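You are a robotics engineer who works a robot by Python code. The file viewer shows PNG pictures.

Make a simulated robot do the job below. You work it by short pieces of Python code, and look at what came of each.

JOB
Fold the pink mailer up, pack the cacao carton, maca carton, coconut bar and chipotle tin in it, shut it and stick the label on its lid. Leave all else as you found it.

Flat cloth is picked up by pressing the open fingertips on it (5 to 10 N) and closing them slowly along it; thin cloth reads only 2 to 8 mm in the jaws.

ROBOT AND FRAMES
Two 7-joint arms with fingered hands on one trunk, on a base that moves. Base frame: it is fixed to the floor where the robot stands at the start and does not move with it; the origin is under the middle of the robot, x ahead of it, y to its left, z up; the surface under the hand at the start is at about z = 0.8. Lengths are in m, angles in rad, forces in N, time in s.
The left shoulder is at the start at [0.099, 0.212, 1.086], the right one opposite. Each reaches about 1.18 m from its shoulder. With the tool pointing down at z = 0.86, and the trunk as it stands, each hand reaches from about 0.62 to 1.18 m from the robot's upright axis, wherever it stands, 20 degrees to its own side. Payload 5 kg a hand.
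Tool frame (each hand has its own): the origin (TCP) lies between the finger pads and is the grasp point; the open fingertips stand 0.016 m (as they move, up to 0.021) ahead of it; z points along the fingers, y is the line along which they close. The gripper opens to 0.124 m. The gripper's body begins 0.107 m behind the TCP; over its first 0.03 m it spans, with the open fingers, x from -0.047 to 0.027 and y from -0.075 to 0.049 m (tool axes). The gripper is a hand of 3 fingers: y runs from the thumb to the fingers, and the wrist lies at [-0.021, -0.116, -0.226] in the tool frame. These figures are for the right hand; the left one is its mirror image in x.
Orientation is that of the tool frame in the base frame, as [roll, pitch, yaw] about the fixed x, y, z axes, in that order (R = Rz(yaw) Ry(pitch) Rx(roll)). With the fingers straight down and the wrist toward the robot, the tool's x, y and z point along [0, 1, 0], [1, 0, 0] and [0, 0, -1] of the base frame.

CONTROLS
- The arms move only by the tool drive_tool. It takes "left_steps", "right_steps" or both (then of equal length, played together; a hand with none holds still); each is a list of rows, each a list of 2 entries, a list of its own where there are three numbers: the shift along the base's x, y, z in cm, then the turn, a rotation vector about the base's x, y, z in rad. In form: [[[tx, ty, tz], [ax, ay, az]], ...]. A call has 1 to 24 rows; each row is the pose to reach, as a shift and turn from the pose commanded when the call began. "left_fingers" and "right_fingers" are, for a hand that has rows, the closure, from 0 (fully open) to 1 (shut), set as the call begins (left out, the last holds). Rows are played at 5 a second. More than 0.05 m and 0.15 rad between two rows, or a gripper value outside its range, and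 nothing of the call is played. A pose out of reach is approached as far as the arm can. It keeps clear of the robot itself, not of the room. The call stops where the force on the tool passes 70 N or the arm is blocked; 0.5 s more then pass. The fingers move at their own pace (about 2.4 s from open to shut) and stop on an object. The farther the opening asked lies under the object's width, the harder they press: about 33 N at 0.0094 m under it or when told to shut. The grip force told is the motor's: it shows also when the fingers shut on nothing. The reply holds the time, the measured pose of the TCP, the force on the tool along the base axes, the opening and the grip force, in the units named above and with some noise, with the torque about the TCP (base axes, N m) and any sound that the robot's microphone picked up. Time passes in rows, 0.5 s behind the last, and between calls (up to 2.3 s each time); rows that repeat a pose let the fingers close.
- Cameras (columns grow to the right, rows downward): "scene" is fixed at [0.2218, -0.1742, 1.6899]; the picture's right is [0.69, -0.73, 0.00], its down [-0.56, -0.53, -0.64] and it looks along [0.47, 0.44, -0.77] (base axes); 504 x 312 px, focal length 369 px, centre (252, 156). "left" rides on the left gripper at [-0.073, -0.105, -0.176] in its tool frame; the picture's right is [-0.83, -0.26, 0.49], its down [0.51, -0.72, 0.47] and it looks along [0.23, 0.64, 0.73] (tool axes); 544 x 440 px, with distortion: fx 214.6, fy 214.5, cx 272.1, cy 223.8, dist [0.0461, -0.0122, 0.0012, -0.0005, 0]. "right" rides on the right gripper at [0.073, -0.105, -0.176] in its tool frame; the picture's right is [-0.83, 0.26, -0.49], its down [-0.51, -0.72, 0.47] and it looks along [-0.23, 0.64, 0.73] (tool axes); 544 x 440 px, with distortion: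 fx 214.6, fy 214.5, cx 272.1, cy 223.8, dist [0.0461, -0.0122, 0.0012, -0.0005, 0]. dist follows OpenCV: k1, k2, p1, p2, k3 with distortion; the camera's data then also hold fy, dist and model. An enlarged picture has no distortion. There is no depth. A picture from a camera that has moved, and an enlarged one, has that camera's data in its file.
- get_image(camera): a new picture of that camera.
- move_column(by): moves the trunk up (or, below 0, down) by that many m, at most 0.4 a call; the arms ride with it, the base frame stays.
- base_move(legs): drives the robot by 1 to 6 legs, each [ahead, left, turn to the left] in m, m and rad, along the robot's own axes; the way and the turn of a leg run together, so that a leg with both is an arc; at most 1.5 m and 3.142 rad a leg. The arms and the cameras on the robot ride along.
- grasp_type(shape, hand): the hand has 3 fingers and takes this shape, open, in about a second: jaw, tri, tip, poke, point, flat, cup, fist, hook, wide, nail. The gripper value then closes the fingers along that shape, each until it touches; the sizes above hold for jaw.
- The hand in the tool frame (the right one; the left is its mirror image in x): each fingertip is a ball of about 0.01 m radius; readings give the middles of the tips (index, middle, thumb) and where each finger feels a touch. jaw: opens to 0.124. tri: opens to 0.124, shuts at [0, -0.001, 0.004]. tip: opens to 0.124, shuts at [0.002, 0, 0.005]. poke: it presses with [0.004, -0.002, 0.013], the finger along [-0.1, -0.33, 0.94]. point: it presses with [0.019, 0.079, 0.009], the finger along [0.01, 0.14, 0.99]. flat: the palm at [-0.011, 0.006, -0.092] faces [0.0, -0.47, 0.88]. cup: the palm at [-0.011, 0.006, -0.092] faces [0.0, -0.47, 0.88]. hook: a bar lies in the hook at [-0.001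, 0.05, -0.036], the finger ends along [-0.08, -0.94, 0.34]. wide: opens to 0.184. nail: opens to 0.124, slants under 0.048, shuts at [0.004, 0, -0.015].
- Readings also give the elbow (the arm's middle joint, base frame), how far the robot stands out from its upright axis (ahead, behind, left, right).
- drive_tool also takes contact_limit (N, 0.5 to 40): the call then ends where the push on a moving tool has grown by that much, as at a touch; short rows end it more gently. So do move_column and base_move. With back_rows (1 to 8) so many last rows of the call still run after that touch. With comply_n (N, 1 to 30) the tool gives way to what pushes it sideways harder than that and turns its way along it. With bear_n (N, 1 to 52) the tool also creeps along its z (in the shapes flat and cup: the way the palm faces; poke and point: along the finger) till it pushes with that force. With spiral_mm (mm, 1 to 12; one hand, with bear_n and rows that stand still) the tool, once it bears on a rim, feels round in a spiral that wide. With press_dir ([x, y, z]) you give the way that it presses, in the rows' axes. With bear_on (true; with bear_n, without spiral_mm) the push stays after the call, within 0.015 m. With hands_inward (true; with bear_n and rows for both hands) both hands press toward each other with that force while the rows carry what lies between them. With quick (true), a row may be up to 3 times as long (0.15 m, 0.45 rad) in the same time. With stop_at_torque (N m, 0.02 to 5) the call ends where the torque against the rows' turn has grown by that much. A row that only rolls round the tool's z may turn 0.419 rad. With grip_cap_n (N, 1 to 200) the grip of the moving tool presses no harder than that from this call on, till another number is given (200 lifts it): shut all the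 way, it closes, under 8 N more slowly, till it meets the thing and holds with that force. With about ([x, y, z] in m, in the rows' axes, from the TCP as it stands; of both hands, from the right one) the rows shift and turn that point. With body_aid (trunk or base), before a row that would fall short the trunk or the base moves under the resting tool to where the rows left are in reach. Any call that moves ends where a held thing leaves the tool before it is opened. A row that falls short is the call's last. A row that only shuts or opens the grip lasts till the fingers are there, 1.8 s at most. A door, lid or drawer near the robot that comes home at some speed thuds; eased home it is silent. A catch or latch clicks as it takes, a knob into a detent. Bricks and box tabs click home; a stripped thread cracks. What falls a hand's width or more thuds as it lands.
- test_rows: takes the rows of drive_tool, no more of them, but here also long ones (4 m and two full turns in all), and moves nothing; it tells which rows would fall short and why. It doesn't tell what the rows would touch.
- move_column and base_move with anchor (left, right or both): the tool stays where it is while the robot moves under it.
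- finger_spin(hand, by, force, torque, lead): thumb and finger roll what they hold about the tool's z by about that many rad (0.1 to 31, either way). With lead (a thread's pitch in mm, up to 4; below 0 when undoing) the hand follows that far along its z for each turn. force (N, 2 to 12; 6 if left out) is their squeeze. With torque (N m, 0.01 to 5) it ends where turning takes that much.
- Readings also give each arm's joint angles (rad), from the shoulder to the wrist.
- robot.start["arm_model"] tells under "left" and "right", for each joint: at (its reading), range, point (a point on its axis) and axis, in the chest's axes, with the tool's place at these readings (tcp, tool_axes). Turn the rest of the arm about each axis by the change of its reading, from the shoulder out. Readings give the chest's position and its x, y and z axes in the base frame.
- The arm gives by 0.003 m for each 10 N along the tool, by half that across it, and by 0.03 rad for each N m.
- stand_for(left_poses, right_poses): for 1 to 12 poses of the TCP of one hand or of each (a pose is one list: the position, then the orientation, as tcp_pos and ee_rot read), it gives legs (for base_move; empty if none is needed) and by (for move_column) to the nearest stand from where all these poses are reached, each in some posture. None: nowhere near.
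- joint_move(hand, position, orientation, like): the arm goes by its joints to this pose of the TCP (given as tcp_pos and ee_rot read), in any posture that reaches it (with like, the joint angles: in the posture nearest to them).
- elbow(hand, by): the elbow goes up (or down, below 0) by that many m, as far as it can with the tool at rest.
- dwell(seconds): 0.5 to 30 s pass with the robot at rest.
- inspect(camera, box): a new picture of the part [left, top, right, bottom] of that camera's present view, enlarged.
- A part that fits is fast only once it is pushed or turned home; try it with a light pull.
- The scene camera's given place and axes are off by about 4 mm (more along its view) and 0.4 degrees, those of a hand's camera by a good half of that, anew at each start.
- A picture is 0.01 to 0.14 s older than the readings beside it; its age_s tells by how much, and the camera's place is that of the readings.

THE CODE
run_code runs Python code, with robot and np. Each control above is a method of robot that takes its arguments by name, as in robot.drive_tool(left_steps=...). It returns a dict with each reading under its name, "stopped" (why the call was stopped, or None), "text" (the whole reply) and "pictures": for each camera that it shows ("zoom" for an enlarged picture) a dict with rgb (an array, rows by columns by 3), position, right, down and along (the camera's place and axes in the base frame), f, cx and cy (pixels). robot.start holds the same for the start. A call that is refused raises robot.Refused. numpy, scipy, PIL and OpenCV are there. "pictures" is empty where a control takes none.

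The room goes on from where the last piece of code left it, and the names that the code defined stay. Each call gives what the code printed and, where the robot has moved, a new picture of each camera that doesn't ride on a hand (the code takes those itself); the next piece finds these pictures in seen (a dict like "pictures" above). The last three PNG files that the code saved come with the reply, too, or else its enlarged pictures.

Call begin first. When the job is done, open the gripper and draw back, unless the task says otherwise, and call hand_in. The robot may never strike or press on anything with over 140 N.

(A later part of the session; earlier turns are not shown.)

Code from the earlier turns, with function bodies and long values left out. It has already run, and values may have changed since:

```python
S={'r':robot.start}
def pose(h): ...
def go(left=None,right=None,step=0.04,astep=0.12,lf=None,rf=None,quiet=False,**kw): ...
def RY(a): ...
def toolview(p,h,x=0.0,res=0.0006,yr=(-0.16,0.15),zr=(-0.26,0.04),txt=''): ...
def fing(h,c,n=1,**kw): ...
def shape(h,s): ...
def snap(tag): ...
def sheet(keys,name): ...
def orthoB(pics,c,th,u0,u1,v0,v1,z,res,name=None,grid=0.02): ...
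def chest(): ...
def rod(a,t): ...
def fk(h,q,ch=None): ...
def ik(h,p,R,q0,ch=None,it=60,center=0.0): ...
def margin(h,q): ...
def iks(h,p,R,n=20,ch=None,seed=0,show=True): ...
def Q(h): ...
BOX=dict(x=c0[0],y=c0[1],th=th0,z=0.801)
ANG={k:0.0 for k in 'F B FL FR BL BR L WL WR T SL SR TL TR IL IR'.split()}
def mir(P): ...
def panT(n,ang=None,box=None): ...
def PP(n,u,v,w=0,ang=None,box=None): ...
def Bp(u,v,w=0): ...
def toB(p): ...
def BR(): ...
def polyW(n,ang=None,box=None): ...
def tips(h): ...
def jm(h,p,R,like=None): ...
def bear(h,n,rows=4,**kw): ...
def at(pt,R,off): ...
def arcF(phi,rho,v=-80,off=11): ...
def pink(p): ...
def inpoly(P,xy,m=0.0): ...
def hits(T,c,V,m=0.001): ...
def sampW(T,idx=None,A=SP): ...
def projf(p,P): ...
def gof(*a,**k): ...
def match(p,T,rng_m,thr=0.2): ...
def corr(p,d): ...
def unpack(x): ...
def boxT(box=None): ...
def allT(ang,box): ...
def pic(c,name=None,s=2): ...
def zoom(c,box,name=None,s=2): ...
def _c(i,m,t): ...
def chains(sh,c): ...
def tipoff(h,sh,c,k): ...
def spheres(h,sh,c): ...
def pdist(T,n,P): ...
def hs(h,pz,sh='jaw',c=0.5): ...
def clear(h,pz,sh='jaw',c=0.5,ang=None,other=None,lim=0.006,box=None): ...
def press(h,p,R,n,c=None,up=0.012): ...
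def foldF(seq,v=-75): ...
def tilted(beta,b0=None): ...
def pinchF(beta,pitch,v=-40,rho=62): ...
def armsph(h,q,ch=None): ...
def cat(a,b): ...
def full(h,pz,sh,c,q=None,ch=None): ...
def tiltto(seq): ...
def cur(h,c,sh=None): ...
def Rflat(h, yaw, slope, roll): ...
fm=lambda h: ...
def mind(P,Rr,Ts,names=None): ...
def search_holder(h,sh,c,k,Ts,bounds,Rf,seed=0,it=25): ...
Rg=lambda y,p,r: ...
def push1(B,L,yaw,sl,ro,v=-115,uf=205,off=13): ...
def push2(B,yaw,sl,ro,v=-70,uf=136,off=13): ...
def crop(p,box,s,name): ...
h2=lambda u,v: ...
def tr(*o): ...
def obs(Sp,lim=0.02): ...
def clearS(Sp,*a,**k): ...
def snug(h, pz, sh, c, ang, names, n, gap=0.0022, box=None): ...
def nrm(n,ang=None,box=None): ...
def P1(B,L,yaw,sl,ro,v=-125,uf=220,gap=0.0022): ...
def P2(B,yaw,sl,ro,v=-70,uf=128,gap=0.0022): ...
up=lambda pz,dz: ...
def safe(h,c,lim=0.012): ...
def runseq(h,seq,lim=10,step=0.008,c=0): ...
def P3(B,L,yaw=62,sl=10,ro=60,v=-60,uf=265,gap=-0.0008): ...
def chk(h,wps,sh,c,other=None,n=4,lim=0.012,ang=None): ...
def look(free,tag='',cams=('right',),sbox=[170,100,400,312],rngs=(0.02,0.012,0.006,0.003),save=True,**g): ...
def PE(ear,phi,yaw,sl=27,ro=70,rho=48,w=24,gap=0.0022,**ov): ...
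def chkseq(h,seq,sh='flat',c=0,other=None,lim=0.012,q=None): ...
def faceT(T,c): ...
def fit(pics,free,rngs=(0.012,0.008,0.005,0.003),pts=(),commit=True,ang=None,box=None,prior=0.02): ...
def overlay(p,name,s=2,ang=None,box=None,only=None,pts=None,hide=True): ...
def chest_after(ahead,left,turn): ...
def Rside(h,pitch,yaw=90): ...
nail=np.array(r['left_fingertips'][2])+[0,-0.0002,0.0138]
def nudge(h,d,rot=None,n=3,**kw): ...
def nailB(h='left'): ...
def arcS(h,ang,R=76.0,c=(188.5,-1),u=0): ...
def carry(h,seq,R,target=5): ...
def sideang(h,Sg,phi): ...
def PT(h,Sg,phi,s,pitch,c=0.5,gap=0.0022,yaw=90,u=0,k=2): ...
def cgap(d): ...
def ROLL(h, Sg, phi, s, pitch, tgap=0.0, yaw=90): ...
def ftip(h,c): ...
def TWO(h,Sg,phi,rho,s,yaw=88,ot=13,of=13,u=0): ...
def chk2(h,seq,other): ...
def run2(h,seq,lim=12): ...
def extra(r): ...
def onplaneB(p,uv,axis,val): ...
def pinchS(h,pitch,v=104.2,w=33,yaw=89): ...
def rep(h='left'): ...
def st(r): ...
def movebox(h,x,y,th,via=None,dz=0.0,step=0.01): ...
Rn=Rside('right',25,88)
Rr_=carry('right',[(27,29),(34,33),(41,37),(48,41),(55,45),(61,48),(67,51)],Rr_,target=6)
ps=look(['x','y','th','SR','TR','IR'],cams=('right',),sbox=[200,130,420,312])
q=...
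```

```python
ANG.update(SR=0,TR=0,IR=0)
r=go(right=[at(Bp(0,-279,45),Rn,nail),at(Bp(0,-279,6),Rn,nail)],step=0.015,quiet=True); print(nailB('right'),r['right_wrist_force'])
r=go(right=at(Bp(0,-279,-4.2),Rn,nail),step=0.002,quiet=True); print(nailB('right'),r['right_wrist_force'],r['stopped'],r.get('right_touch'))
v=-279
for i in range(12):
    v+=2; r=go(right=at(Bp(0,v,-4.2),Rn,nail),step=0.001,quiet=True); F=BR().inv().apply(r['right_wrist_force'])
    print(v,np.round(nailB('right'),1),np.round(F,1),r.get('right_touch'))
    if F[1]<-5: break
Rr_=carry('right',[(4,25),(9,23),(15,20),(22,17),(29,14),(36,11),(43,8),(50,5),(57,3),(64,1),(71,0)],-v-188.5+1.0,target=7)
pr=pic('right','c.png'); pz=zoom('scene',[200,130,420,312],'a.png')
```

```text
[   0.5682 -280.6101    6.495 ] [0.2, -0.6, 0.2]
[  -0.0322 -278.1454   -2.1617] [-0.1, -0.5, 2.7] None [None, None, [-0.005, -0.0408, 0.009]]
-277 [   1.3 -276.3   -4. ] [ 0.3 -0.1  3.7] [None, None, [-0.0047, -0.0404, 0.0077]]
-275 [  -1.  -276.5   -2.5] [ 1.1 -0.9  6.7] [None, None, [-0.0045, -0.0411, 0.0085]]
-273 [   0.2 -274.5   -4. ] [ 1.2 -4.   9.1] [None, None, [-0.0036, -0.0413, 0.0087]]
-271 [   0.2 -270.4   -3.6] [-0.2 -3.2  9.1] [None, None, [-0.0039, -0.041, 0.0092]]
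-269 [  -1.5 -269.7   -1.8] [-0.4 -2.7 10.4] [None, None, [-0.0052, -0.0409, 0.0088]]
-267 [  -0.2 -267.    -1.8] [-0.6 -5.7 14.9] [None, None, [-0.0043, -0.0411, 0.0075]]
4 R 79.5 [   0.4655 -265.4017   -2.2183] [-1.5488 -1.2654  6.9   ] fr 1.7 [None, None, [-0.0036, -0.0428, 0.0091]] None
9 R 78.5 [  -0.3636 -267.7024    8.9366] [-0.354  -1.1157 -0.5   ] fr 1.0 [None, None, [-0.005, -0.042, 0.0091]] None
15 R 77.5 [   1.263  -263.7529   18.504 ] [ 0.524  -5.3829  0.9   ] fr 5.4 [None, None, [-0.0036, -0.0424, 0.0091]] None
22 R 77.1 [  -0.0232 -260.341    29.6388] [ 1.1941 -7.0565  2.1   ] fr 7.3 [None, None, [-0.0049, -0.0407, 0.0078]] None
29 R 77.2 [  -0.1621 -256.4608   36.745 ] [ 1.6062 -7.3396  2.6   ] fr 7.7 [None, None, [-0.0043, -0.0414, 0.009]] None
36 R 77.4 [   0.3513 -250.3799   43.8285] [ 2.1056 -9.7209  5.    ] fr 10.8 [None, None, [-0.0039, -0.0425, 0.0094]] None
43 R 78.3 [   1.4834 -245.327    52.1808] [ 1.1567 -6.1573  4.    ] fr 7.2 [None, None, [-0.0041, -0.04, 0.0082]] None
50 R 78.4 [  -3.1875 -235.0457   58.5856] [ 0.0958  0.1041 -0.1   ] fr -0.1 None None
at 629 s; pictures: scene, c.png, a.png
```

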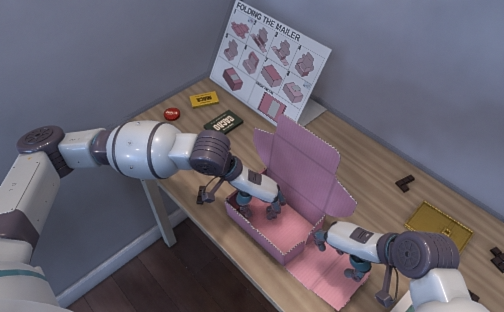

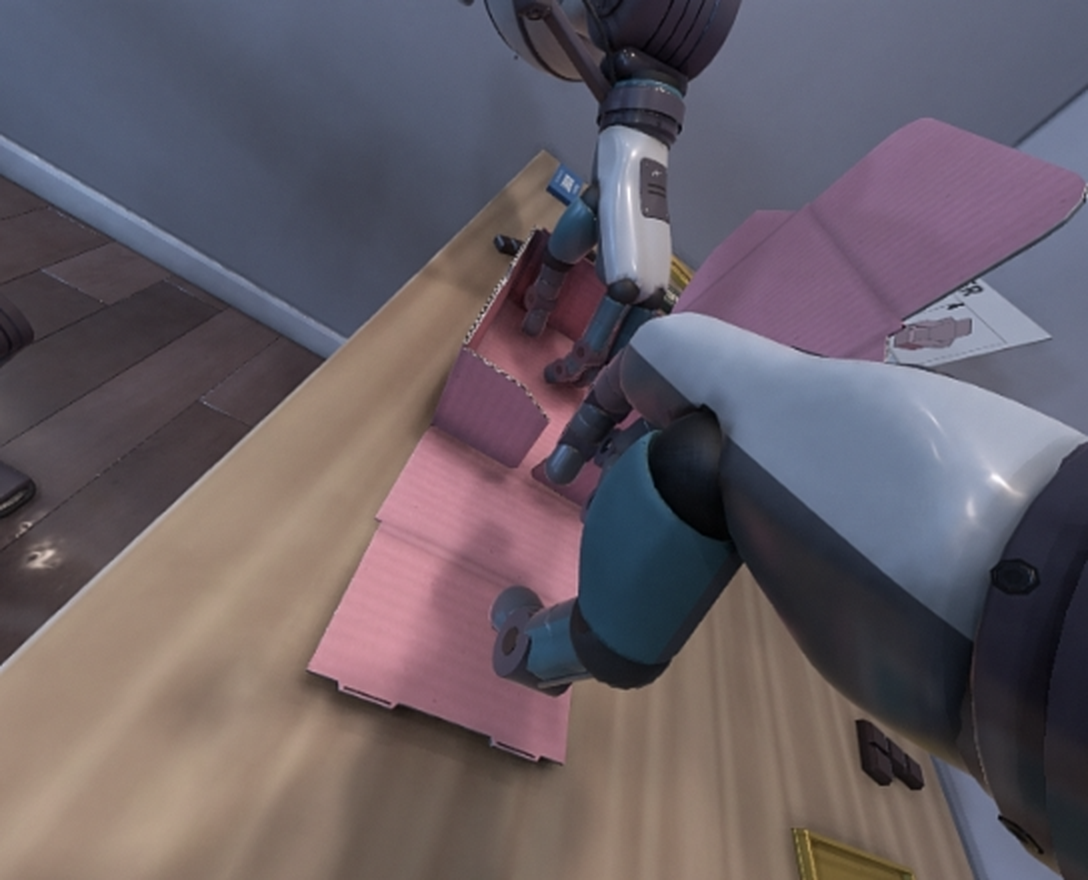

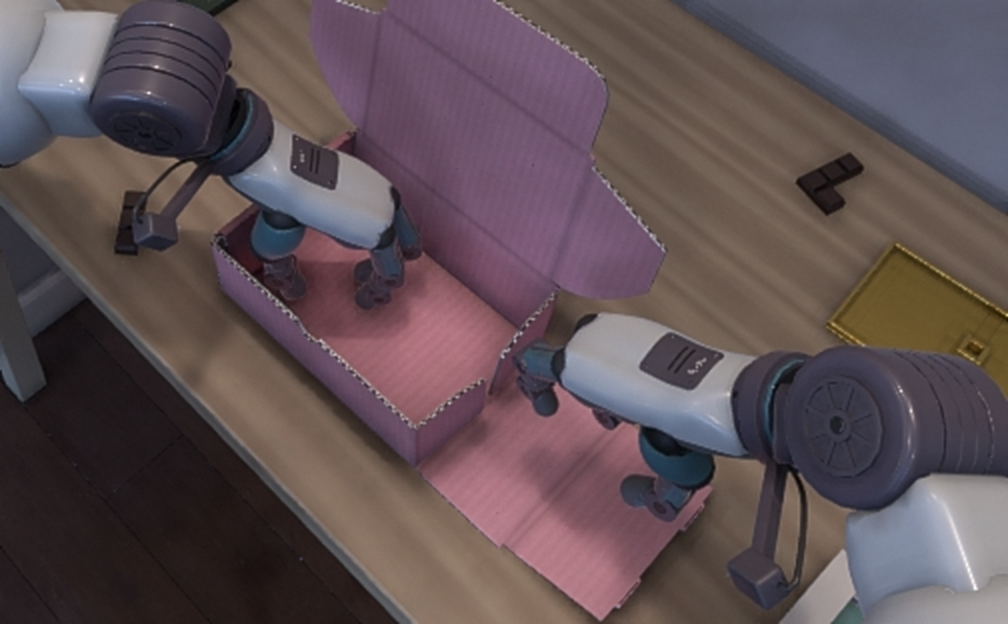

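```python
ANG.update(SR=0,TR=3,IR=3)
ps=look(['x','y','th','IR'],cams=('right',),sbox=[200,130,420,312],rngs=(0.01,0.006,0.003))
print(toB(PP('IR',0,-267.5,0)),toB(PP('IR',0,-267.5,-3)))
```

```text
fit n [174, 180] med 0.83 mm x=0.6279(0.0001) y=0.1330(0.0002) th=-2.6(0.0) IR=2.1(0.6)
[   0.     -267.1907    7.0681] [   0.     -267.4581    4.08  ]
at 629 s; pictures: r.png, s.png
```

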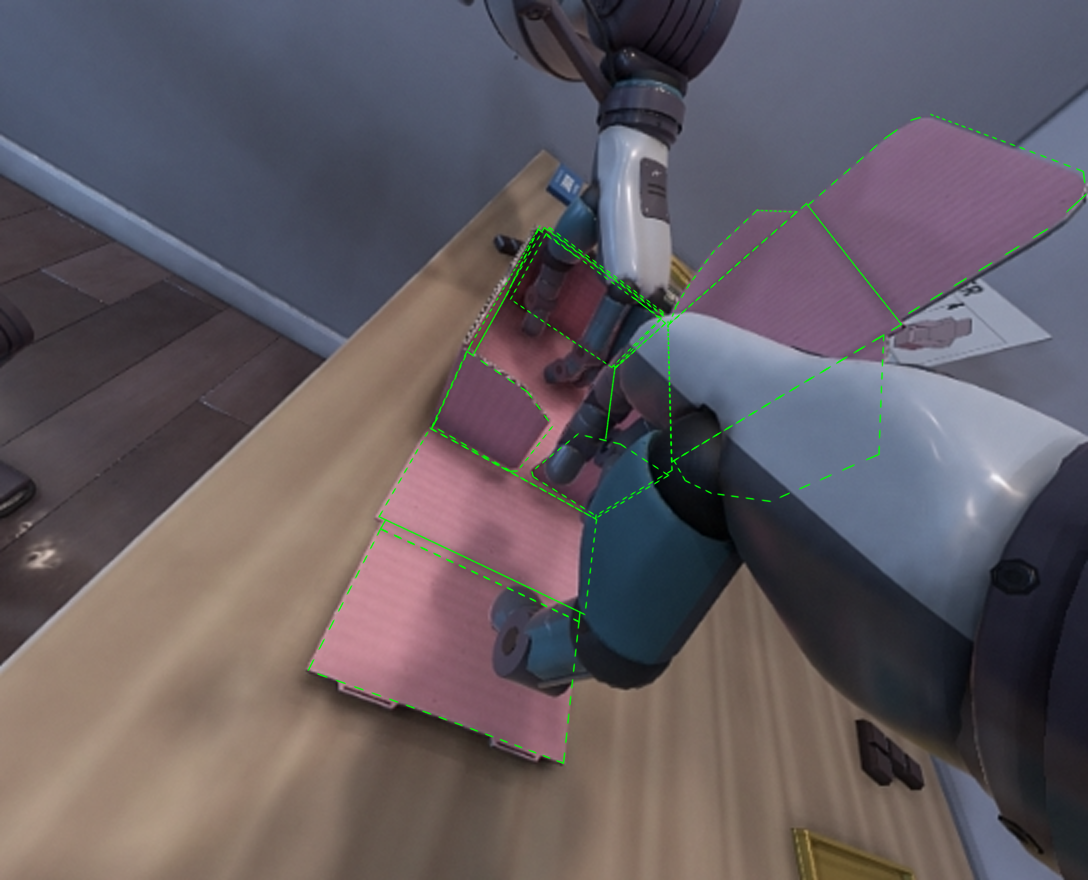

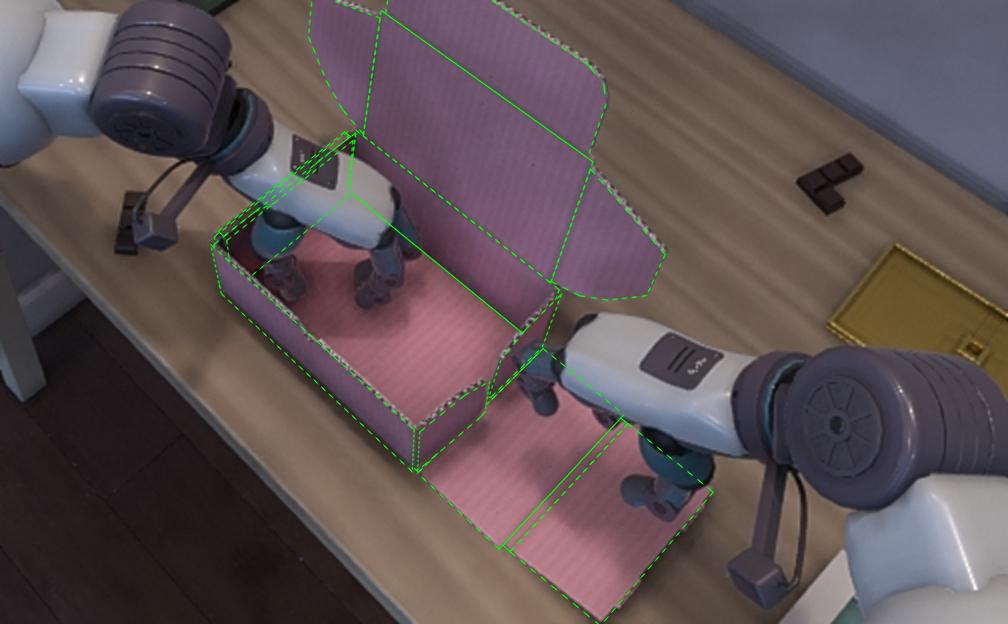

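```python
r=go(right=[at(Bp(0,-284,50),Rn,nail),at(Bp(0,-284,6),Rn,nail)],step=0.015,quiet=True); print(nailB('right'),r['right_wrist_force'])
r=go(right=at(Bp(0,-280,-1),Rn,nail),step=0.002,quiet=True); print(nailB('right'),r['right_wrist_force'],r['stopped'],r.get('right_touch'))
v=-280
for i in range(10):
    v+=2; r=go(right=at(Bp(0,v,-1),Rn,nail),step=0.001,quiet=True); F=BR().inv().apply(r['right_wrist_force'])
    print(v,np.round(nailB('right'),1),np.round(F,1),r.get('right_touch'))
    if F[1]<-4.5: break
print(r['right_fingertips'])
pr=zoom('right',[130,230,330,400],'c.png')
```

```text
[   1.179  -285.4496    5.7328] [0.1, 1.1, 0.4]
[   0.5553 -280.549    -0.9684] [0.4, -0.1, -0.1] None None
-278 [  -0.2 -277.6   -1.1] [-0.4 -0.  -0.2] None
-276 [  -0.8 -276.3   -1.1] [-0.3  0.2  0.6] None
-274 [  -0.9 -272.3   -1.1] [0.1 0.  0.8] None
-272 [   1.4 -272.8    0. ] [-0.2 -0.2  0. ] None
-270 [   1.4 -270.4   -1.6] [-0.1 -0.2  0.5] [None, None, [0.0013, -0.034, 0.0012]]
-268 [  -1.4 -269.7   -1.3] [-0.  -1.9 -0.1] [None, None, [-0.0001, -0.0335, -0.0003]]
-266 [   1.1 -267.4   -1.1] [-0.3 -8.4  0.1] [None, None, [0.0013, -0.0362, 0.0006]]
[[0.0008, 0.041, -0.0024], [-0.0127, -0.0036, -0.0576], [0.0014, -0.043, -0.0041]]
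at 640 s; pictures: scene, c.png
```

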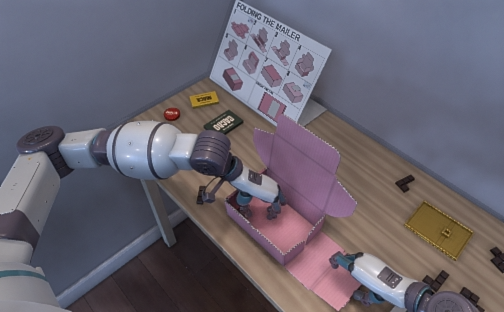

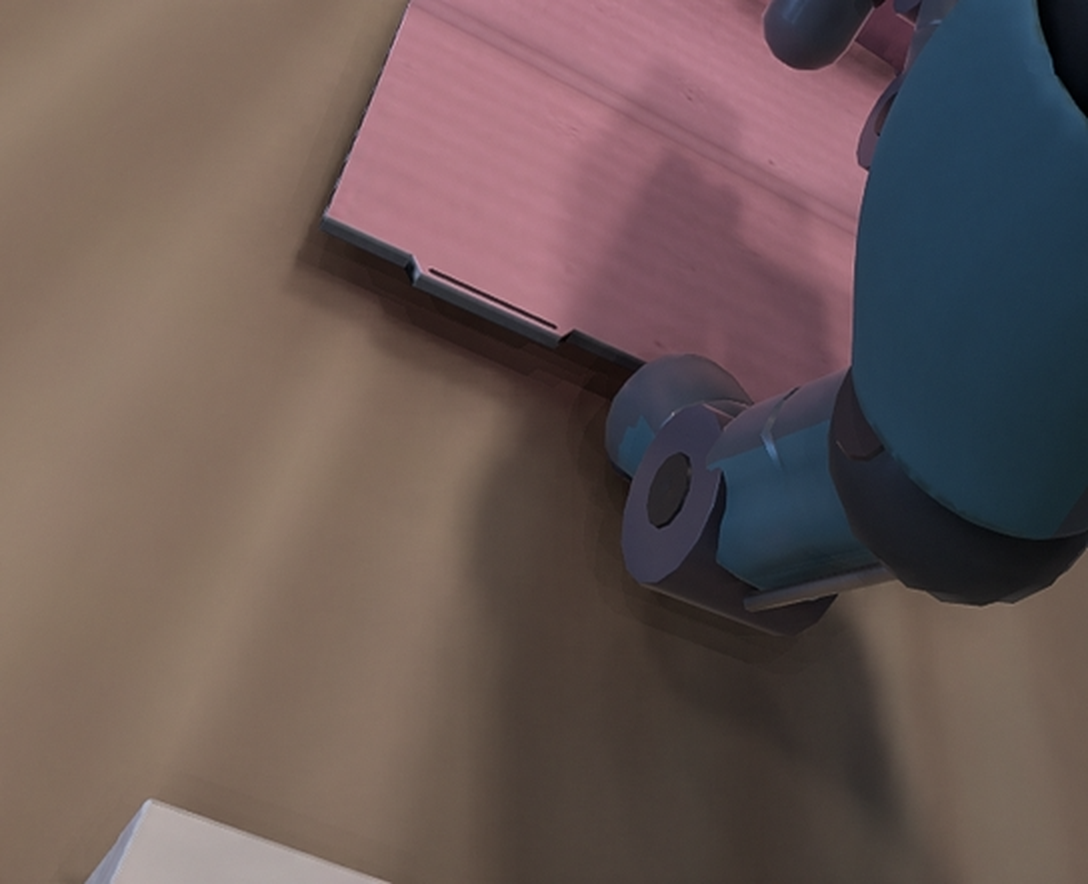

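```python
cp=np.array([0.001,-0.034,0.0005])
def carry2(h,off,seq,R,target=5,c=(188.5,-1)):
    sv=1 if h=='left' else -1
    for ang,pt in seq:
        r=go(**{h:at(arcS(h,ang,R,c),Rside(h,pt,88),off)},step=0.004,quiet=True)
        F=BR().inv().apply(r[h+'_wrist_force']); fr=F[1]*sv*np.cos(np.radians(ang))+F[2]*np.sin(np.radians(ang))
        print(ang,'R %.1f'%R,np.round(F,1),'fr %.1f'%fr,r.get(h+'_touch'),r['stopped'])
        R+=np.clip((fr-target)/4,-1.5,2.5)
        if np.linalg.norm(F)>18 or r.get(h+'_touch') is None: break
    return R
Rr_=carry2('right',cp,[(13,25),(19,24),(26,22),(33,20),(40,18),(47,16),(54,14),(61,12),(68,10),(74,8)],76.8,target=5)
pr=pic('right','c.png'); pz=zoom('scene',[200,130,420,312],'a.png')
```

```text
13 R 76.8 [ 1.2 -8.1  0.7] fr 8.0 [None, None, [-0.0011, -0.0345, -0.001]] None
19 R 77.6 [ 0.6 -8.5  2.1] fr 8.7 [None, None, [0.0009, -0.035, -0.0002]] None
26 R 78.5 [ 0.4 -7.9  4.2] fr 8.9 [None, None, [0.0017, -0.0358, 0.0005]] None
33 R 79.5 [ 1.4 -3.3  2.3] fr 4.1 [None, None, [0.0009, -0.0342, -0.001]] None
40 R 79.2 [ 0.4 -3.3  2.5] fr 4.1 [None, None, [0.0008, -0.0347, 0.0002]] None
47 R 79.0 [ 0.9 -3.4  1.4] fr 3.3 [None, None, [0.0003, -0.0326, 0.0]] None
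54 R 78.6 [ 0.4 -2.8  1.6] fr 2.9 [None, None, [0.0009, -0.0334, -0.0002]] None
61 R 78.1 [-0.5 -2.9  1.6] fr 2.8 [None, None, [0.0009, -0.0327, -0.0017]] None
68 R 77.5 [-0.2 -2.   0.2] fr 0.9 [None, None, [0.0008, -0.0324, -0.0072]] None
74 R 76.5 [-0.3 -1.1 -0.2] fr 0.1 [None, None, [0.0014, -0.0316, -0.0066]] None
at 650 s; pictures: scene, c.png, a.png
```

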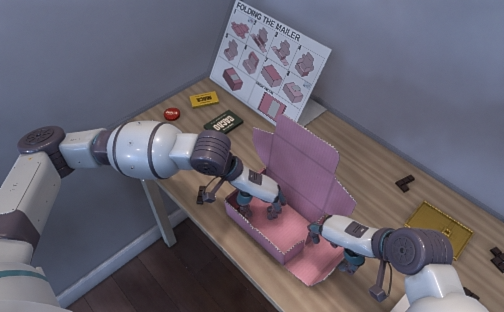

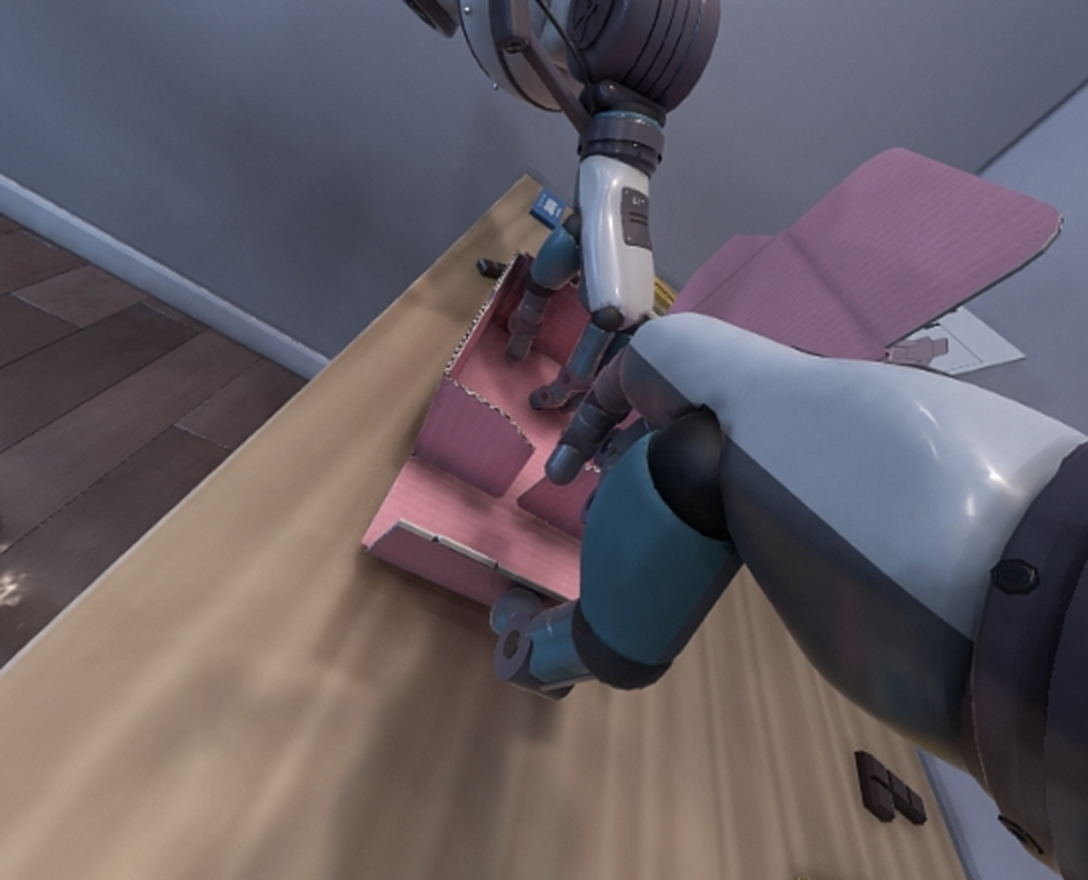

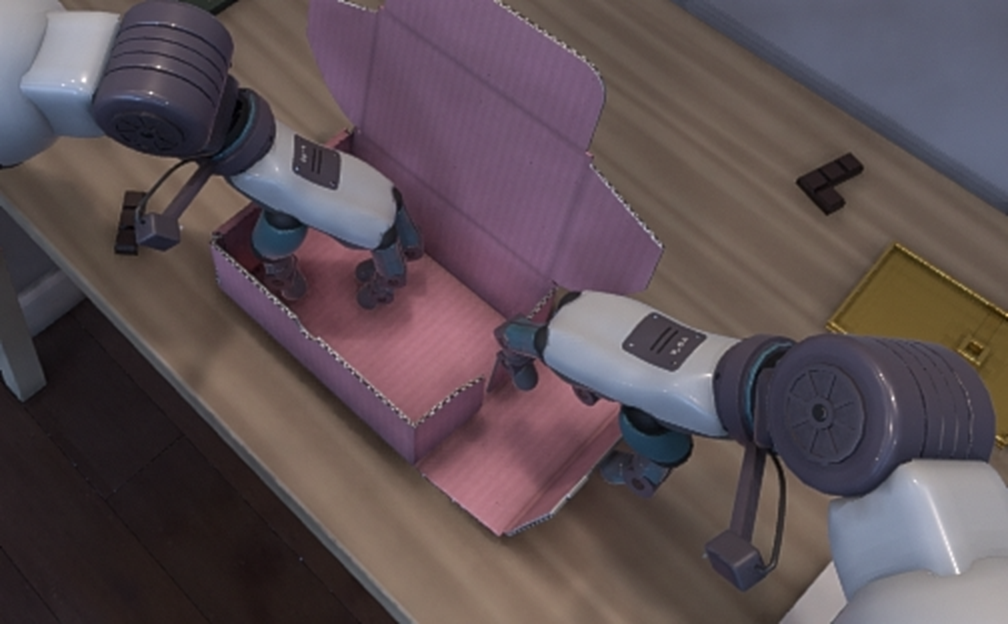

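```python
ANG.update(SR=12,TR=30,IR=30)
ps=look(['x','y','th','SR','IR'],cams=('right','left'),sbox=[200,130,420,312],rngs=(0.015,0.01,0.006,0.003))
print(clearS(cur('right',0.5)))
```

```text
fit n [167, 142, 189] med 0.70 mm x=0.6289(0.0001) y=0.1355(0.0001) th=-2.6(0.0) SR=11.0(0.2) IR=33.3(0.3)
IR:tT 3  #
at 650 s; pictures: r.png, l.png, s.png
```

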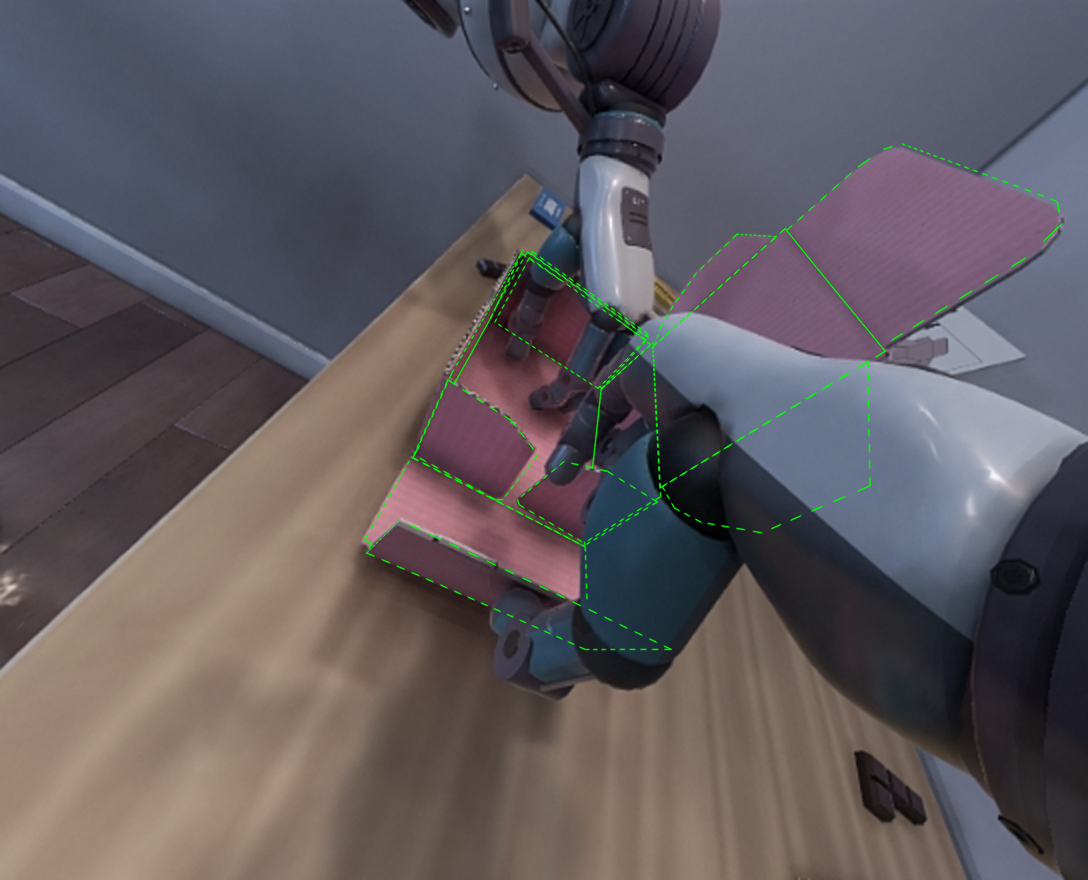

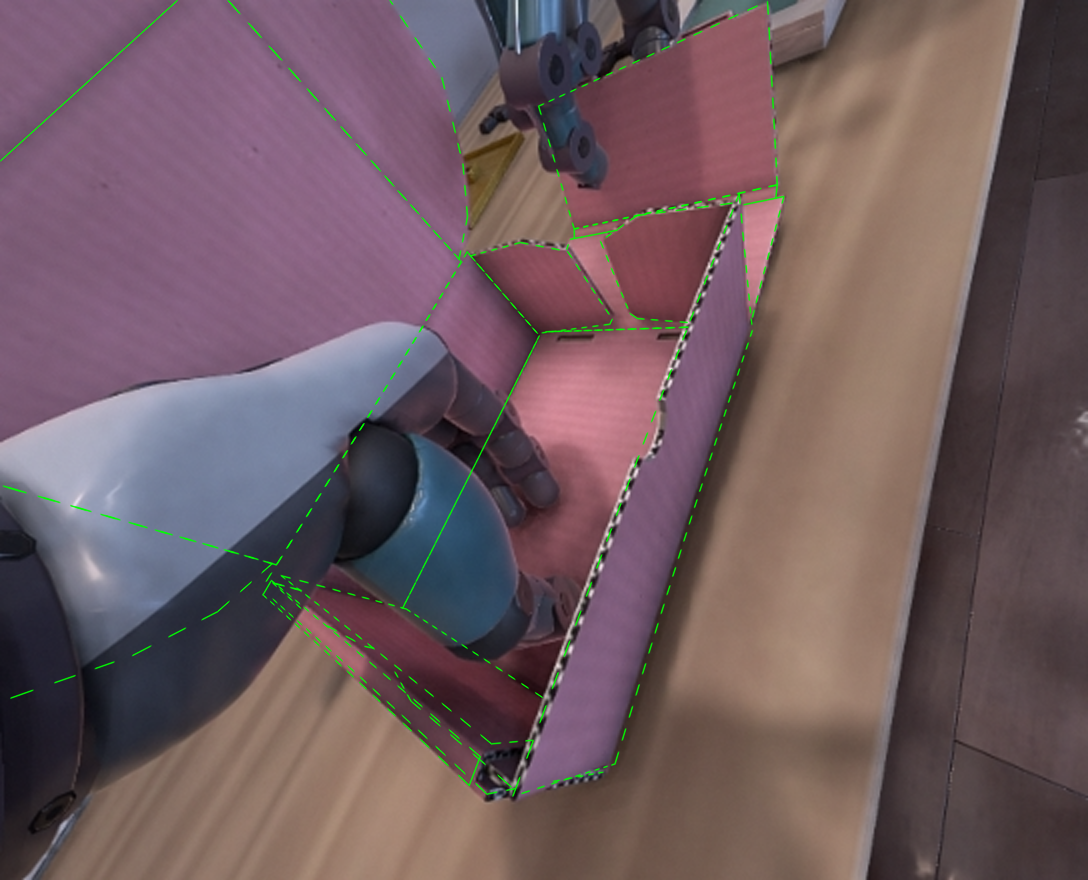

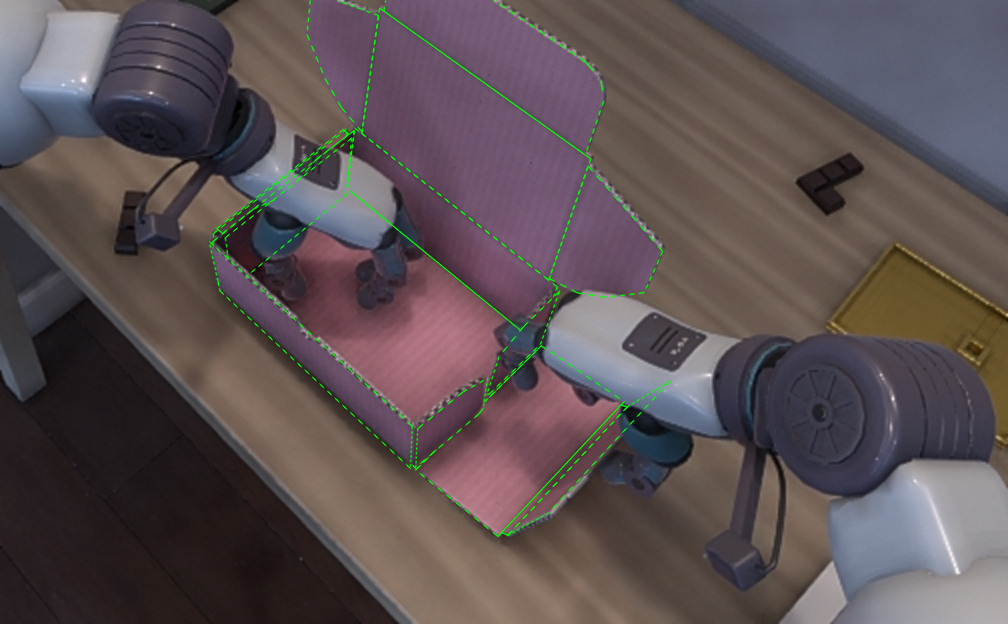

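```python
def PTs(h,sh,Sg,phi,s,pitch,c=0.5,gap=0.0022,yaw=88,u=0):
    a,n=sideang(h,Sg,phi); sv=1 if h=='left' else -1
    P,Rr,N=spheres(h,sh,c); tip=P[N=='tT'][0]
    pz=at(PP('I'+n,u,sv*(192+s),-13,ang=a),Rside(h,pitch,yaw),tip)
    m=np.array([x[0]=='t' for x in N]); T=allT(a,BOX); nn=-nrm('I'+n,a)
    p=pz[0]+nn*0.02
    for i in range(12):
        d=(pdist(T,'I'+n,pz[1].apply(P[m])+p)-Rr[m]).min(); p=p-nn*(d-gap)
    return (p,pz[1]),a
P_,R_,N_=cur('right',0.5); tt=P_[N_=='tT'][0]; print(toB(tt), (np.linalg.inv(allT(ANG,BOX)['IR'])@np.r_[tt,1])[:3]*1000)
seq=[PTs('right','nail',*x) for x in [(14,66,64,10),(20,70,62,14),(27,75,60,18),(35,80,60,23),(43,86,58,28),(51,92,58,33),(58,98,56,38),(64,103,56,42)]]
chkseq('right',seq,'nail',0.5,other=cur('left',0.7))
for pz,a in seq: print(np.round(toB(pz[0])))
```

```text
[  -2.6336 -219.8096   76.2391] [  -2.6336 -255.4216  -14.1612]
{'SR': 14, 'TR': 33.0, 'IR': 33.0} IR:tT 2 | hands i1-palm 99  #  m0.75
{'SR': 20, 'TR': 35.0, 'IR': 35.0} IR:tT 2 | hands i1-palm 87  #  m0.75
{'SR': 27, 'TR': 37.5, 'IR': 37.5} IR:tT 2 | hands i1-palm 75  #  m0.75
{'SR': 35, 'TR': 40.0, 'IR': 40.0} IR:tT 2 | hands i1-palm 66  #  m0.75
{'SR': 43, 'TR': 43.0, 'IR': 43.0} IR:tT 2 | hands iT-palm 54  #  m0.75
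{'SR': 51, 'TR': 46.0, 'IR': 46.0} IR:tT 2 | hands iT-palm 42  #  m0.74
{'SR': 58, 'TR': 49.0, 'IR': 49.0} IR:tT 2 | hands iT-palm 33  #  m0.69
{'SR': 64, 'TR': 51.5, 'IR': 51.5} IR:tT 2 | hands iT-palm 26  #  m0.66
[   3. -170.   87.]
[   3. -156.  100.]
[   3. -139.  111.]
[   3. -120.  123.]
[   3. -100.  128.]
[  3. -80. 131.]
[  3. -66. 129.]
[  3. -54. 126.]
at 650 s; pictures: none, as the robot has not moved
```

```python
ok=runseq('right',seq[:7],lim=10,step=0.006,c=0.5)
ANG.update(SR=55,TR=48,IR=48)
ps=look(['x','y','th','SR','IR'],cams=('right','left'),sbox=[200,130,420,312],rngs=(0.02,0.012,0.006,0.003))
```

```text
{'SR': 14, 'TR': 33.0, 'IR': 33.0} None [-0.9, -1.2, -0.8] [None, None, [0.0001, -0.0328, -0.0033]] other [1.2, -0.5, 18.8]  []
{'SR': 20, 'TR': 35.0, 'IR': 35.0} None [1.2, -1.6, 0.0] [None, None, [0.0008, -0.033, -0.0016]] other [-0.3, 0.2, 17.0]  []
{'SR': 27, 'TR': 37.5, 'IR': 37.5} None [-0.3, -1.3, 0.3] [None, None, [0.0011, -0.0329, -0.0008]] other [-1.5, 0.6, 18.1]  []
{'SR': 35, 'TR': 40.0, 'IR': 40.0} None [0.6, -2.3, 1.2] [None, None, [-0.001, -0.0386, 0.0047]] other [-1.2, 1.3, 18.2]  []
{'SR': 43, 'TR': 43.0, 'IR': 43.0} None [-0.3, -1.9, 0.4] [None, None, [-0.0043, -0.0425, 0.0092]] other [1.9, 0.4, 18.6]  []
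{'SR': 51, 'TR': 46.0, 'IR': 46.0} None [1.2, -1.3, 1.7] [None, None, [-0.0055, -0.041, 0.0087]] other [0.6, 0.5, 17.5]  []
{'SR': 58, 'TR': 49.0, 'IR': 49.0} None [-0.7, -0.3, 1.0] [None, None, [-0.0023, -0.0401, 0.0087]] other [1.2, 0.1, 16.9]  []
fit n [120, 142, 118] med 0.78 mm x=0.6295(0.0001) y=0.1358(0.0001) th=-2.7(0.1) SR=55.2(0.1) IR=49.0(0.2)
at 658 s; pictures: scene, r.png, l.png, s.png
```

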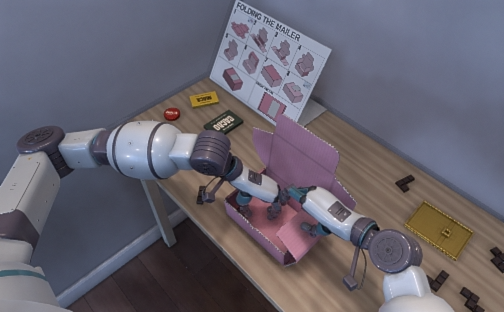

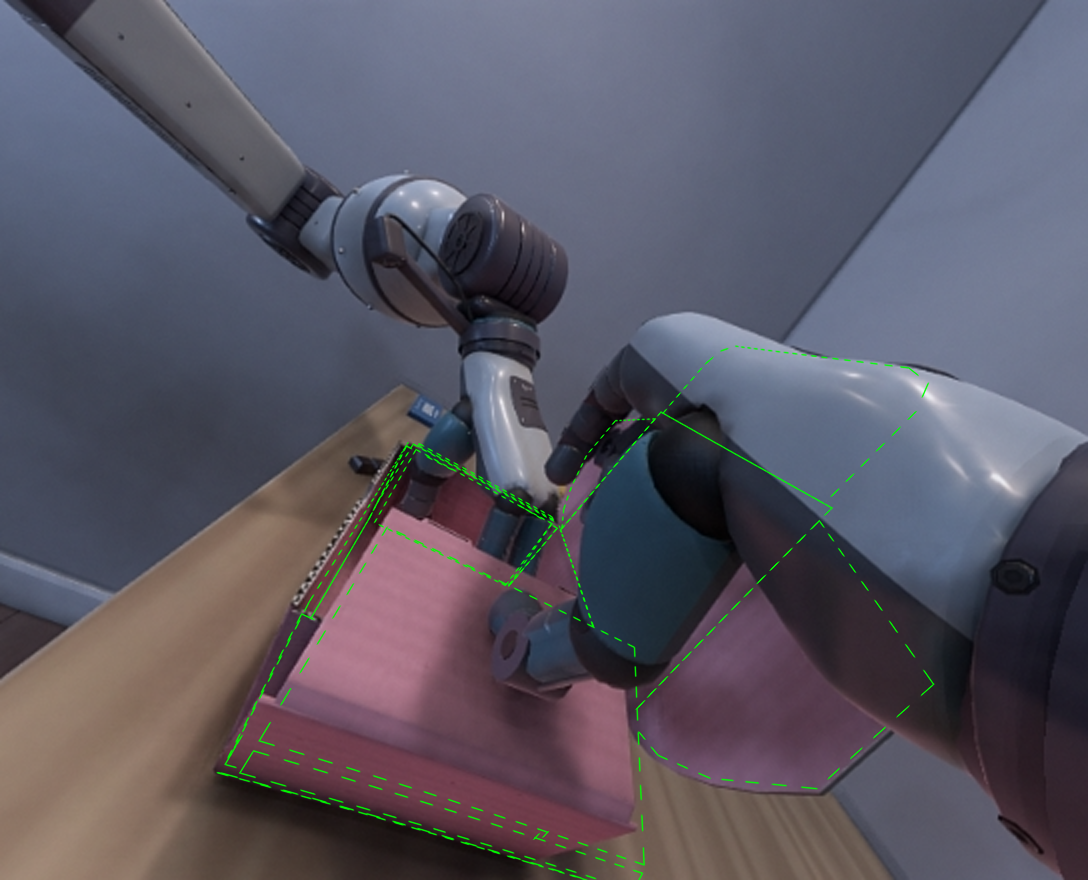

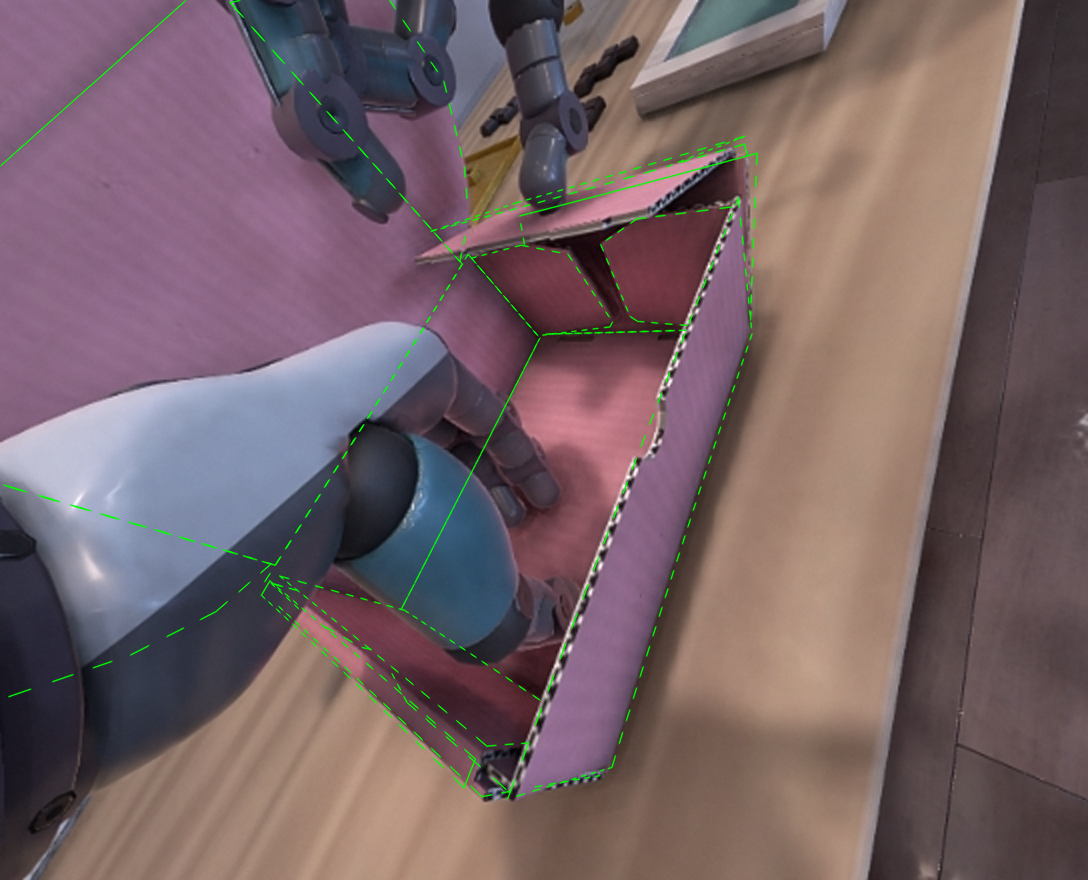

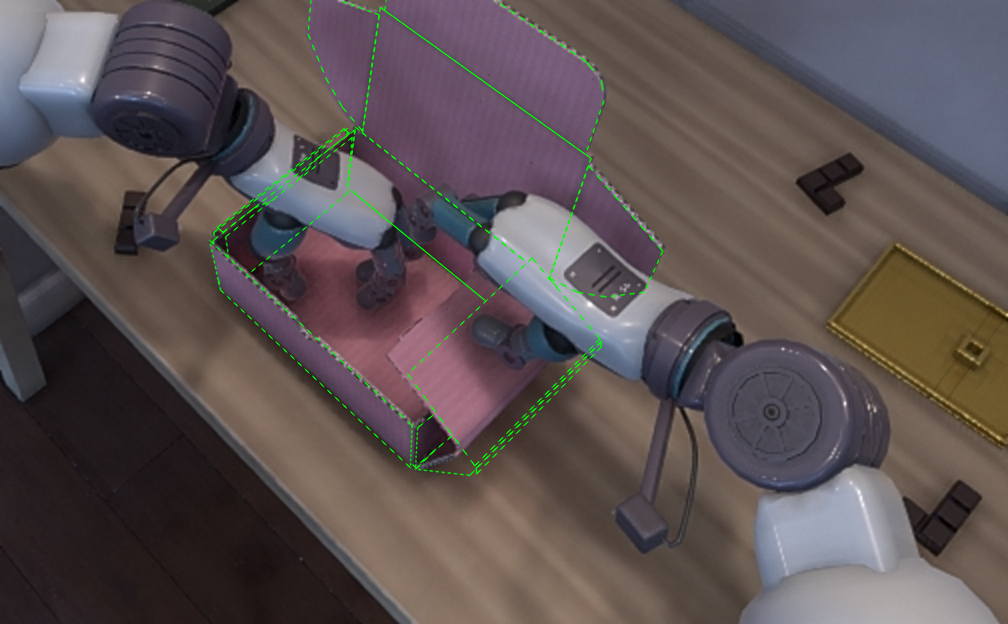

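```python
p,R=pose('right'); b=toB(p)
W=[(Bp(b[0],b[1]-12,b[2]+22),R),(Bp(b[0],b[1]-45,b[2]+45),R),(Bp(b[0],b[1]-95,b[2]+52),R),(Bp(b[0]-3,b[1]-140,b[2]+50),R)]
r=gof(right=W,step=0.008)
ANG.update(SR=38,TR=30,IR=30)
ps=look(['SR','IR'],cams=('right','left'),sbox=[200,130,420,312],rngs=(0.02,0.012,0.006,0.003))
print(clearS(cur('right',0.5),lim=0.04)); print(clearS(hs('right',pose('right'),'jaw',0),lim=0.04))
```

```text
t 663.5 stopped: None
  right [0.6193, -0.0696, 0.9804] [2.477, 0.001, 3.059] F [0.2, -1.1, -0.5] w 0.0626 g 0.0
   * left_still pressing with: 18
   * left_touch: [[-0.0137, 0.0298, 0.0163], -, [-0.0056, -0.0328, 0.0158]]
   * right joints allow a turn about the tool's z of: [4.189, -2.443]
fit n [115, 132, 196] med 0.89 mm SR=37.6(0.1) IR=22.5(0.3)
  # 
  #
at 664 s; pictures: scene, r.png, l.png, s.png
```

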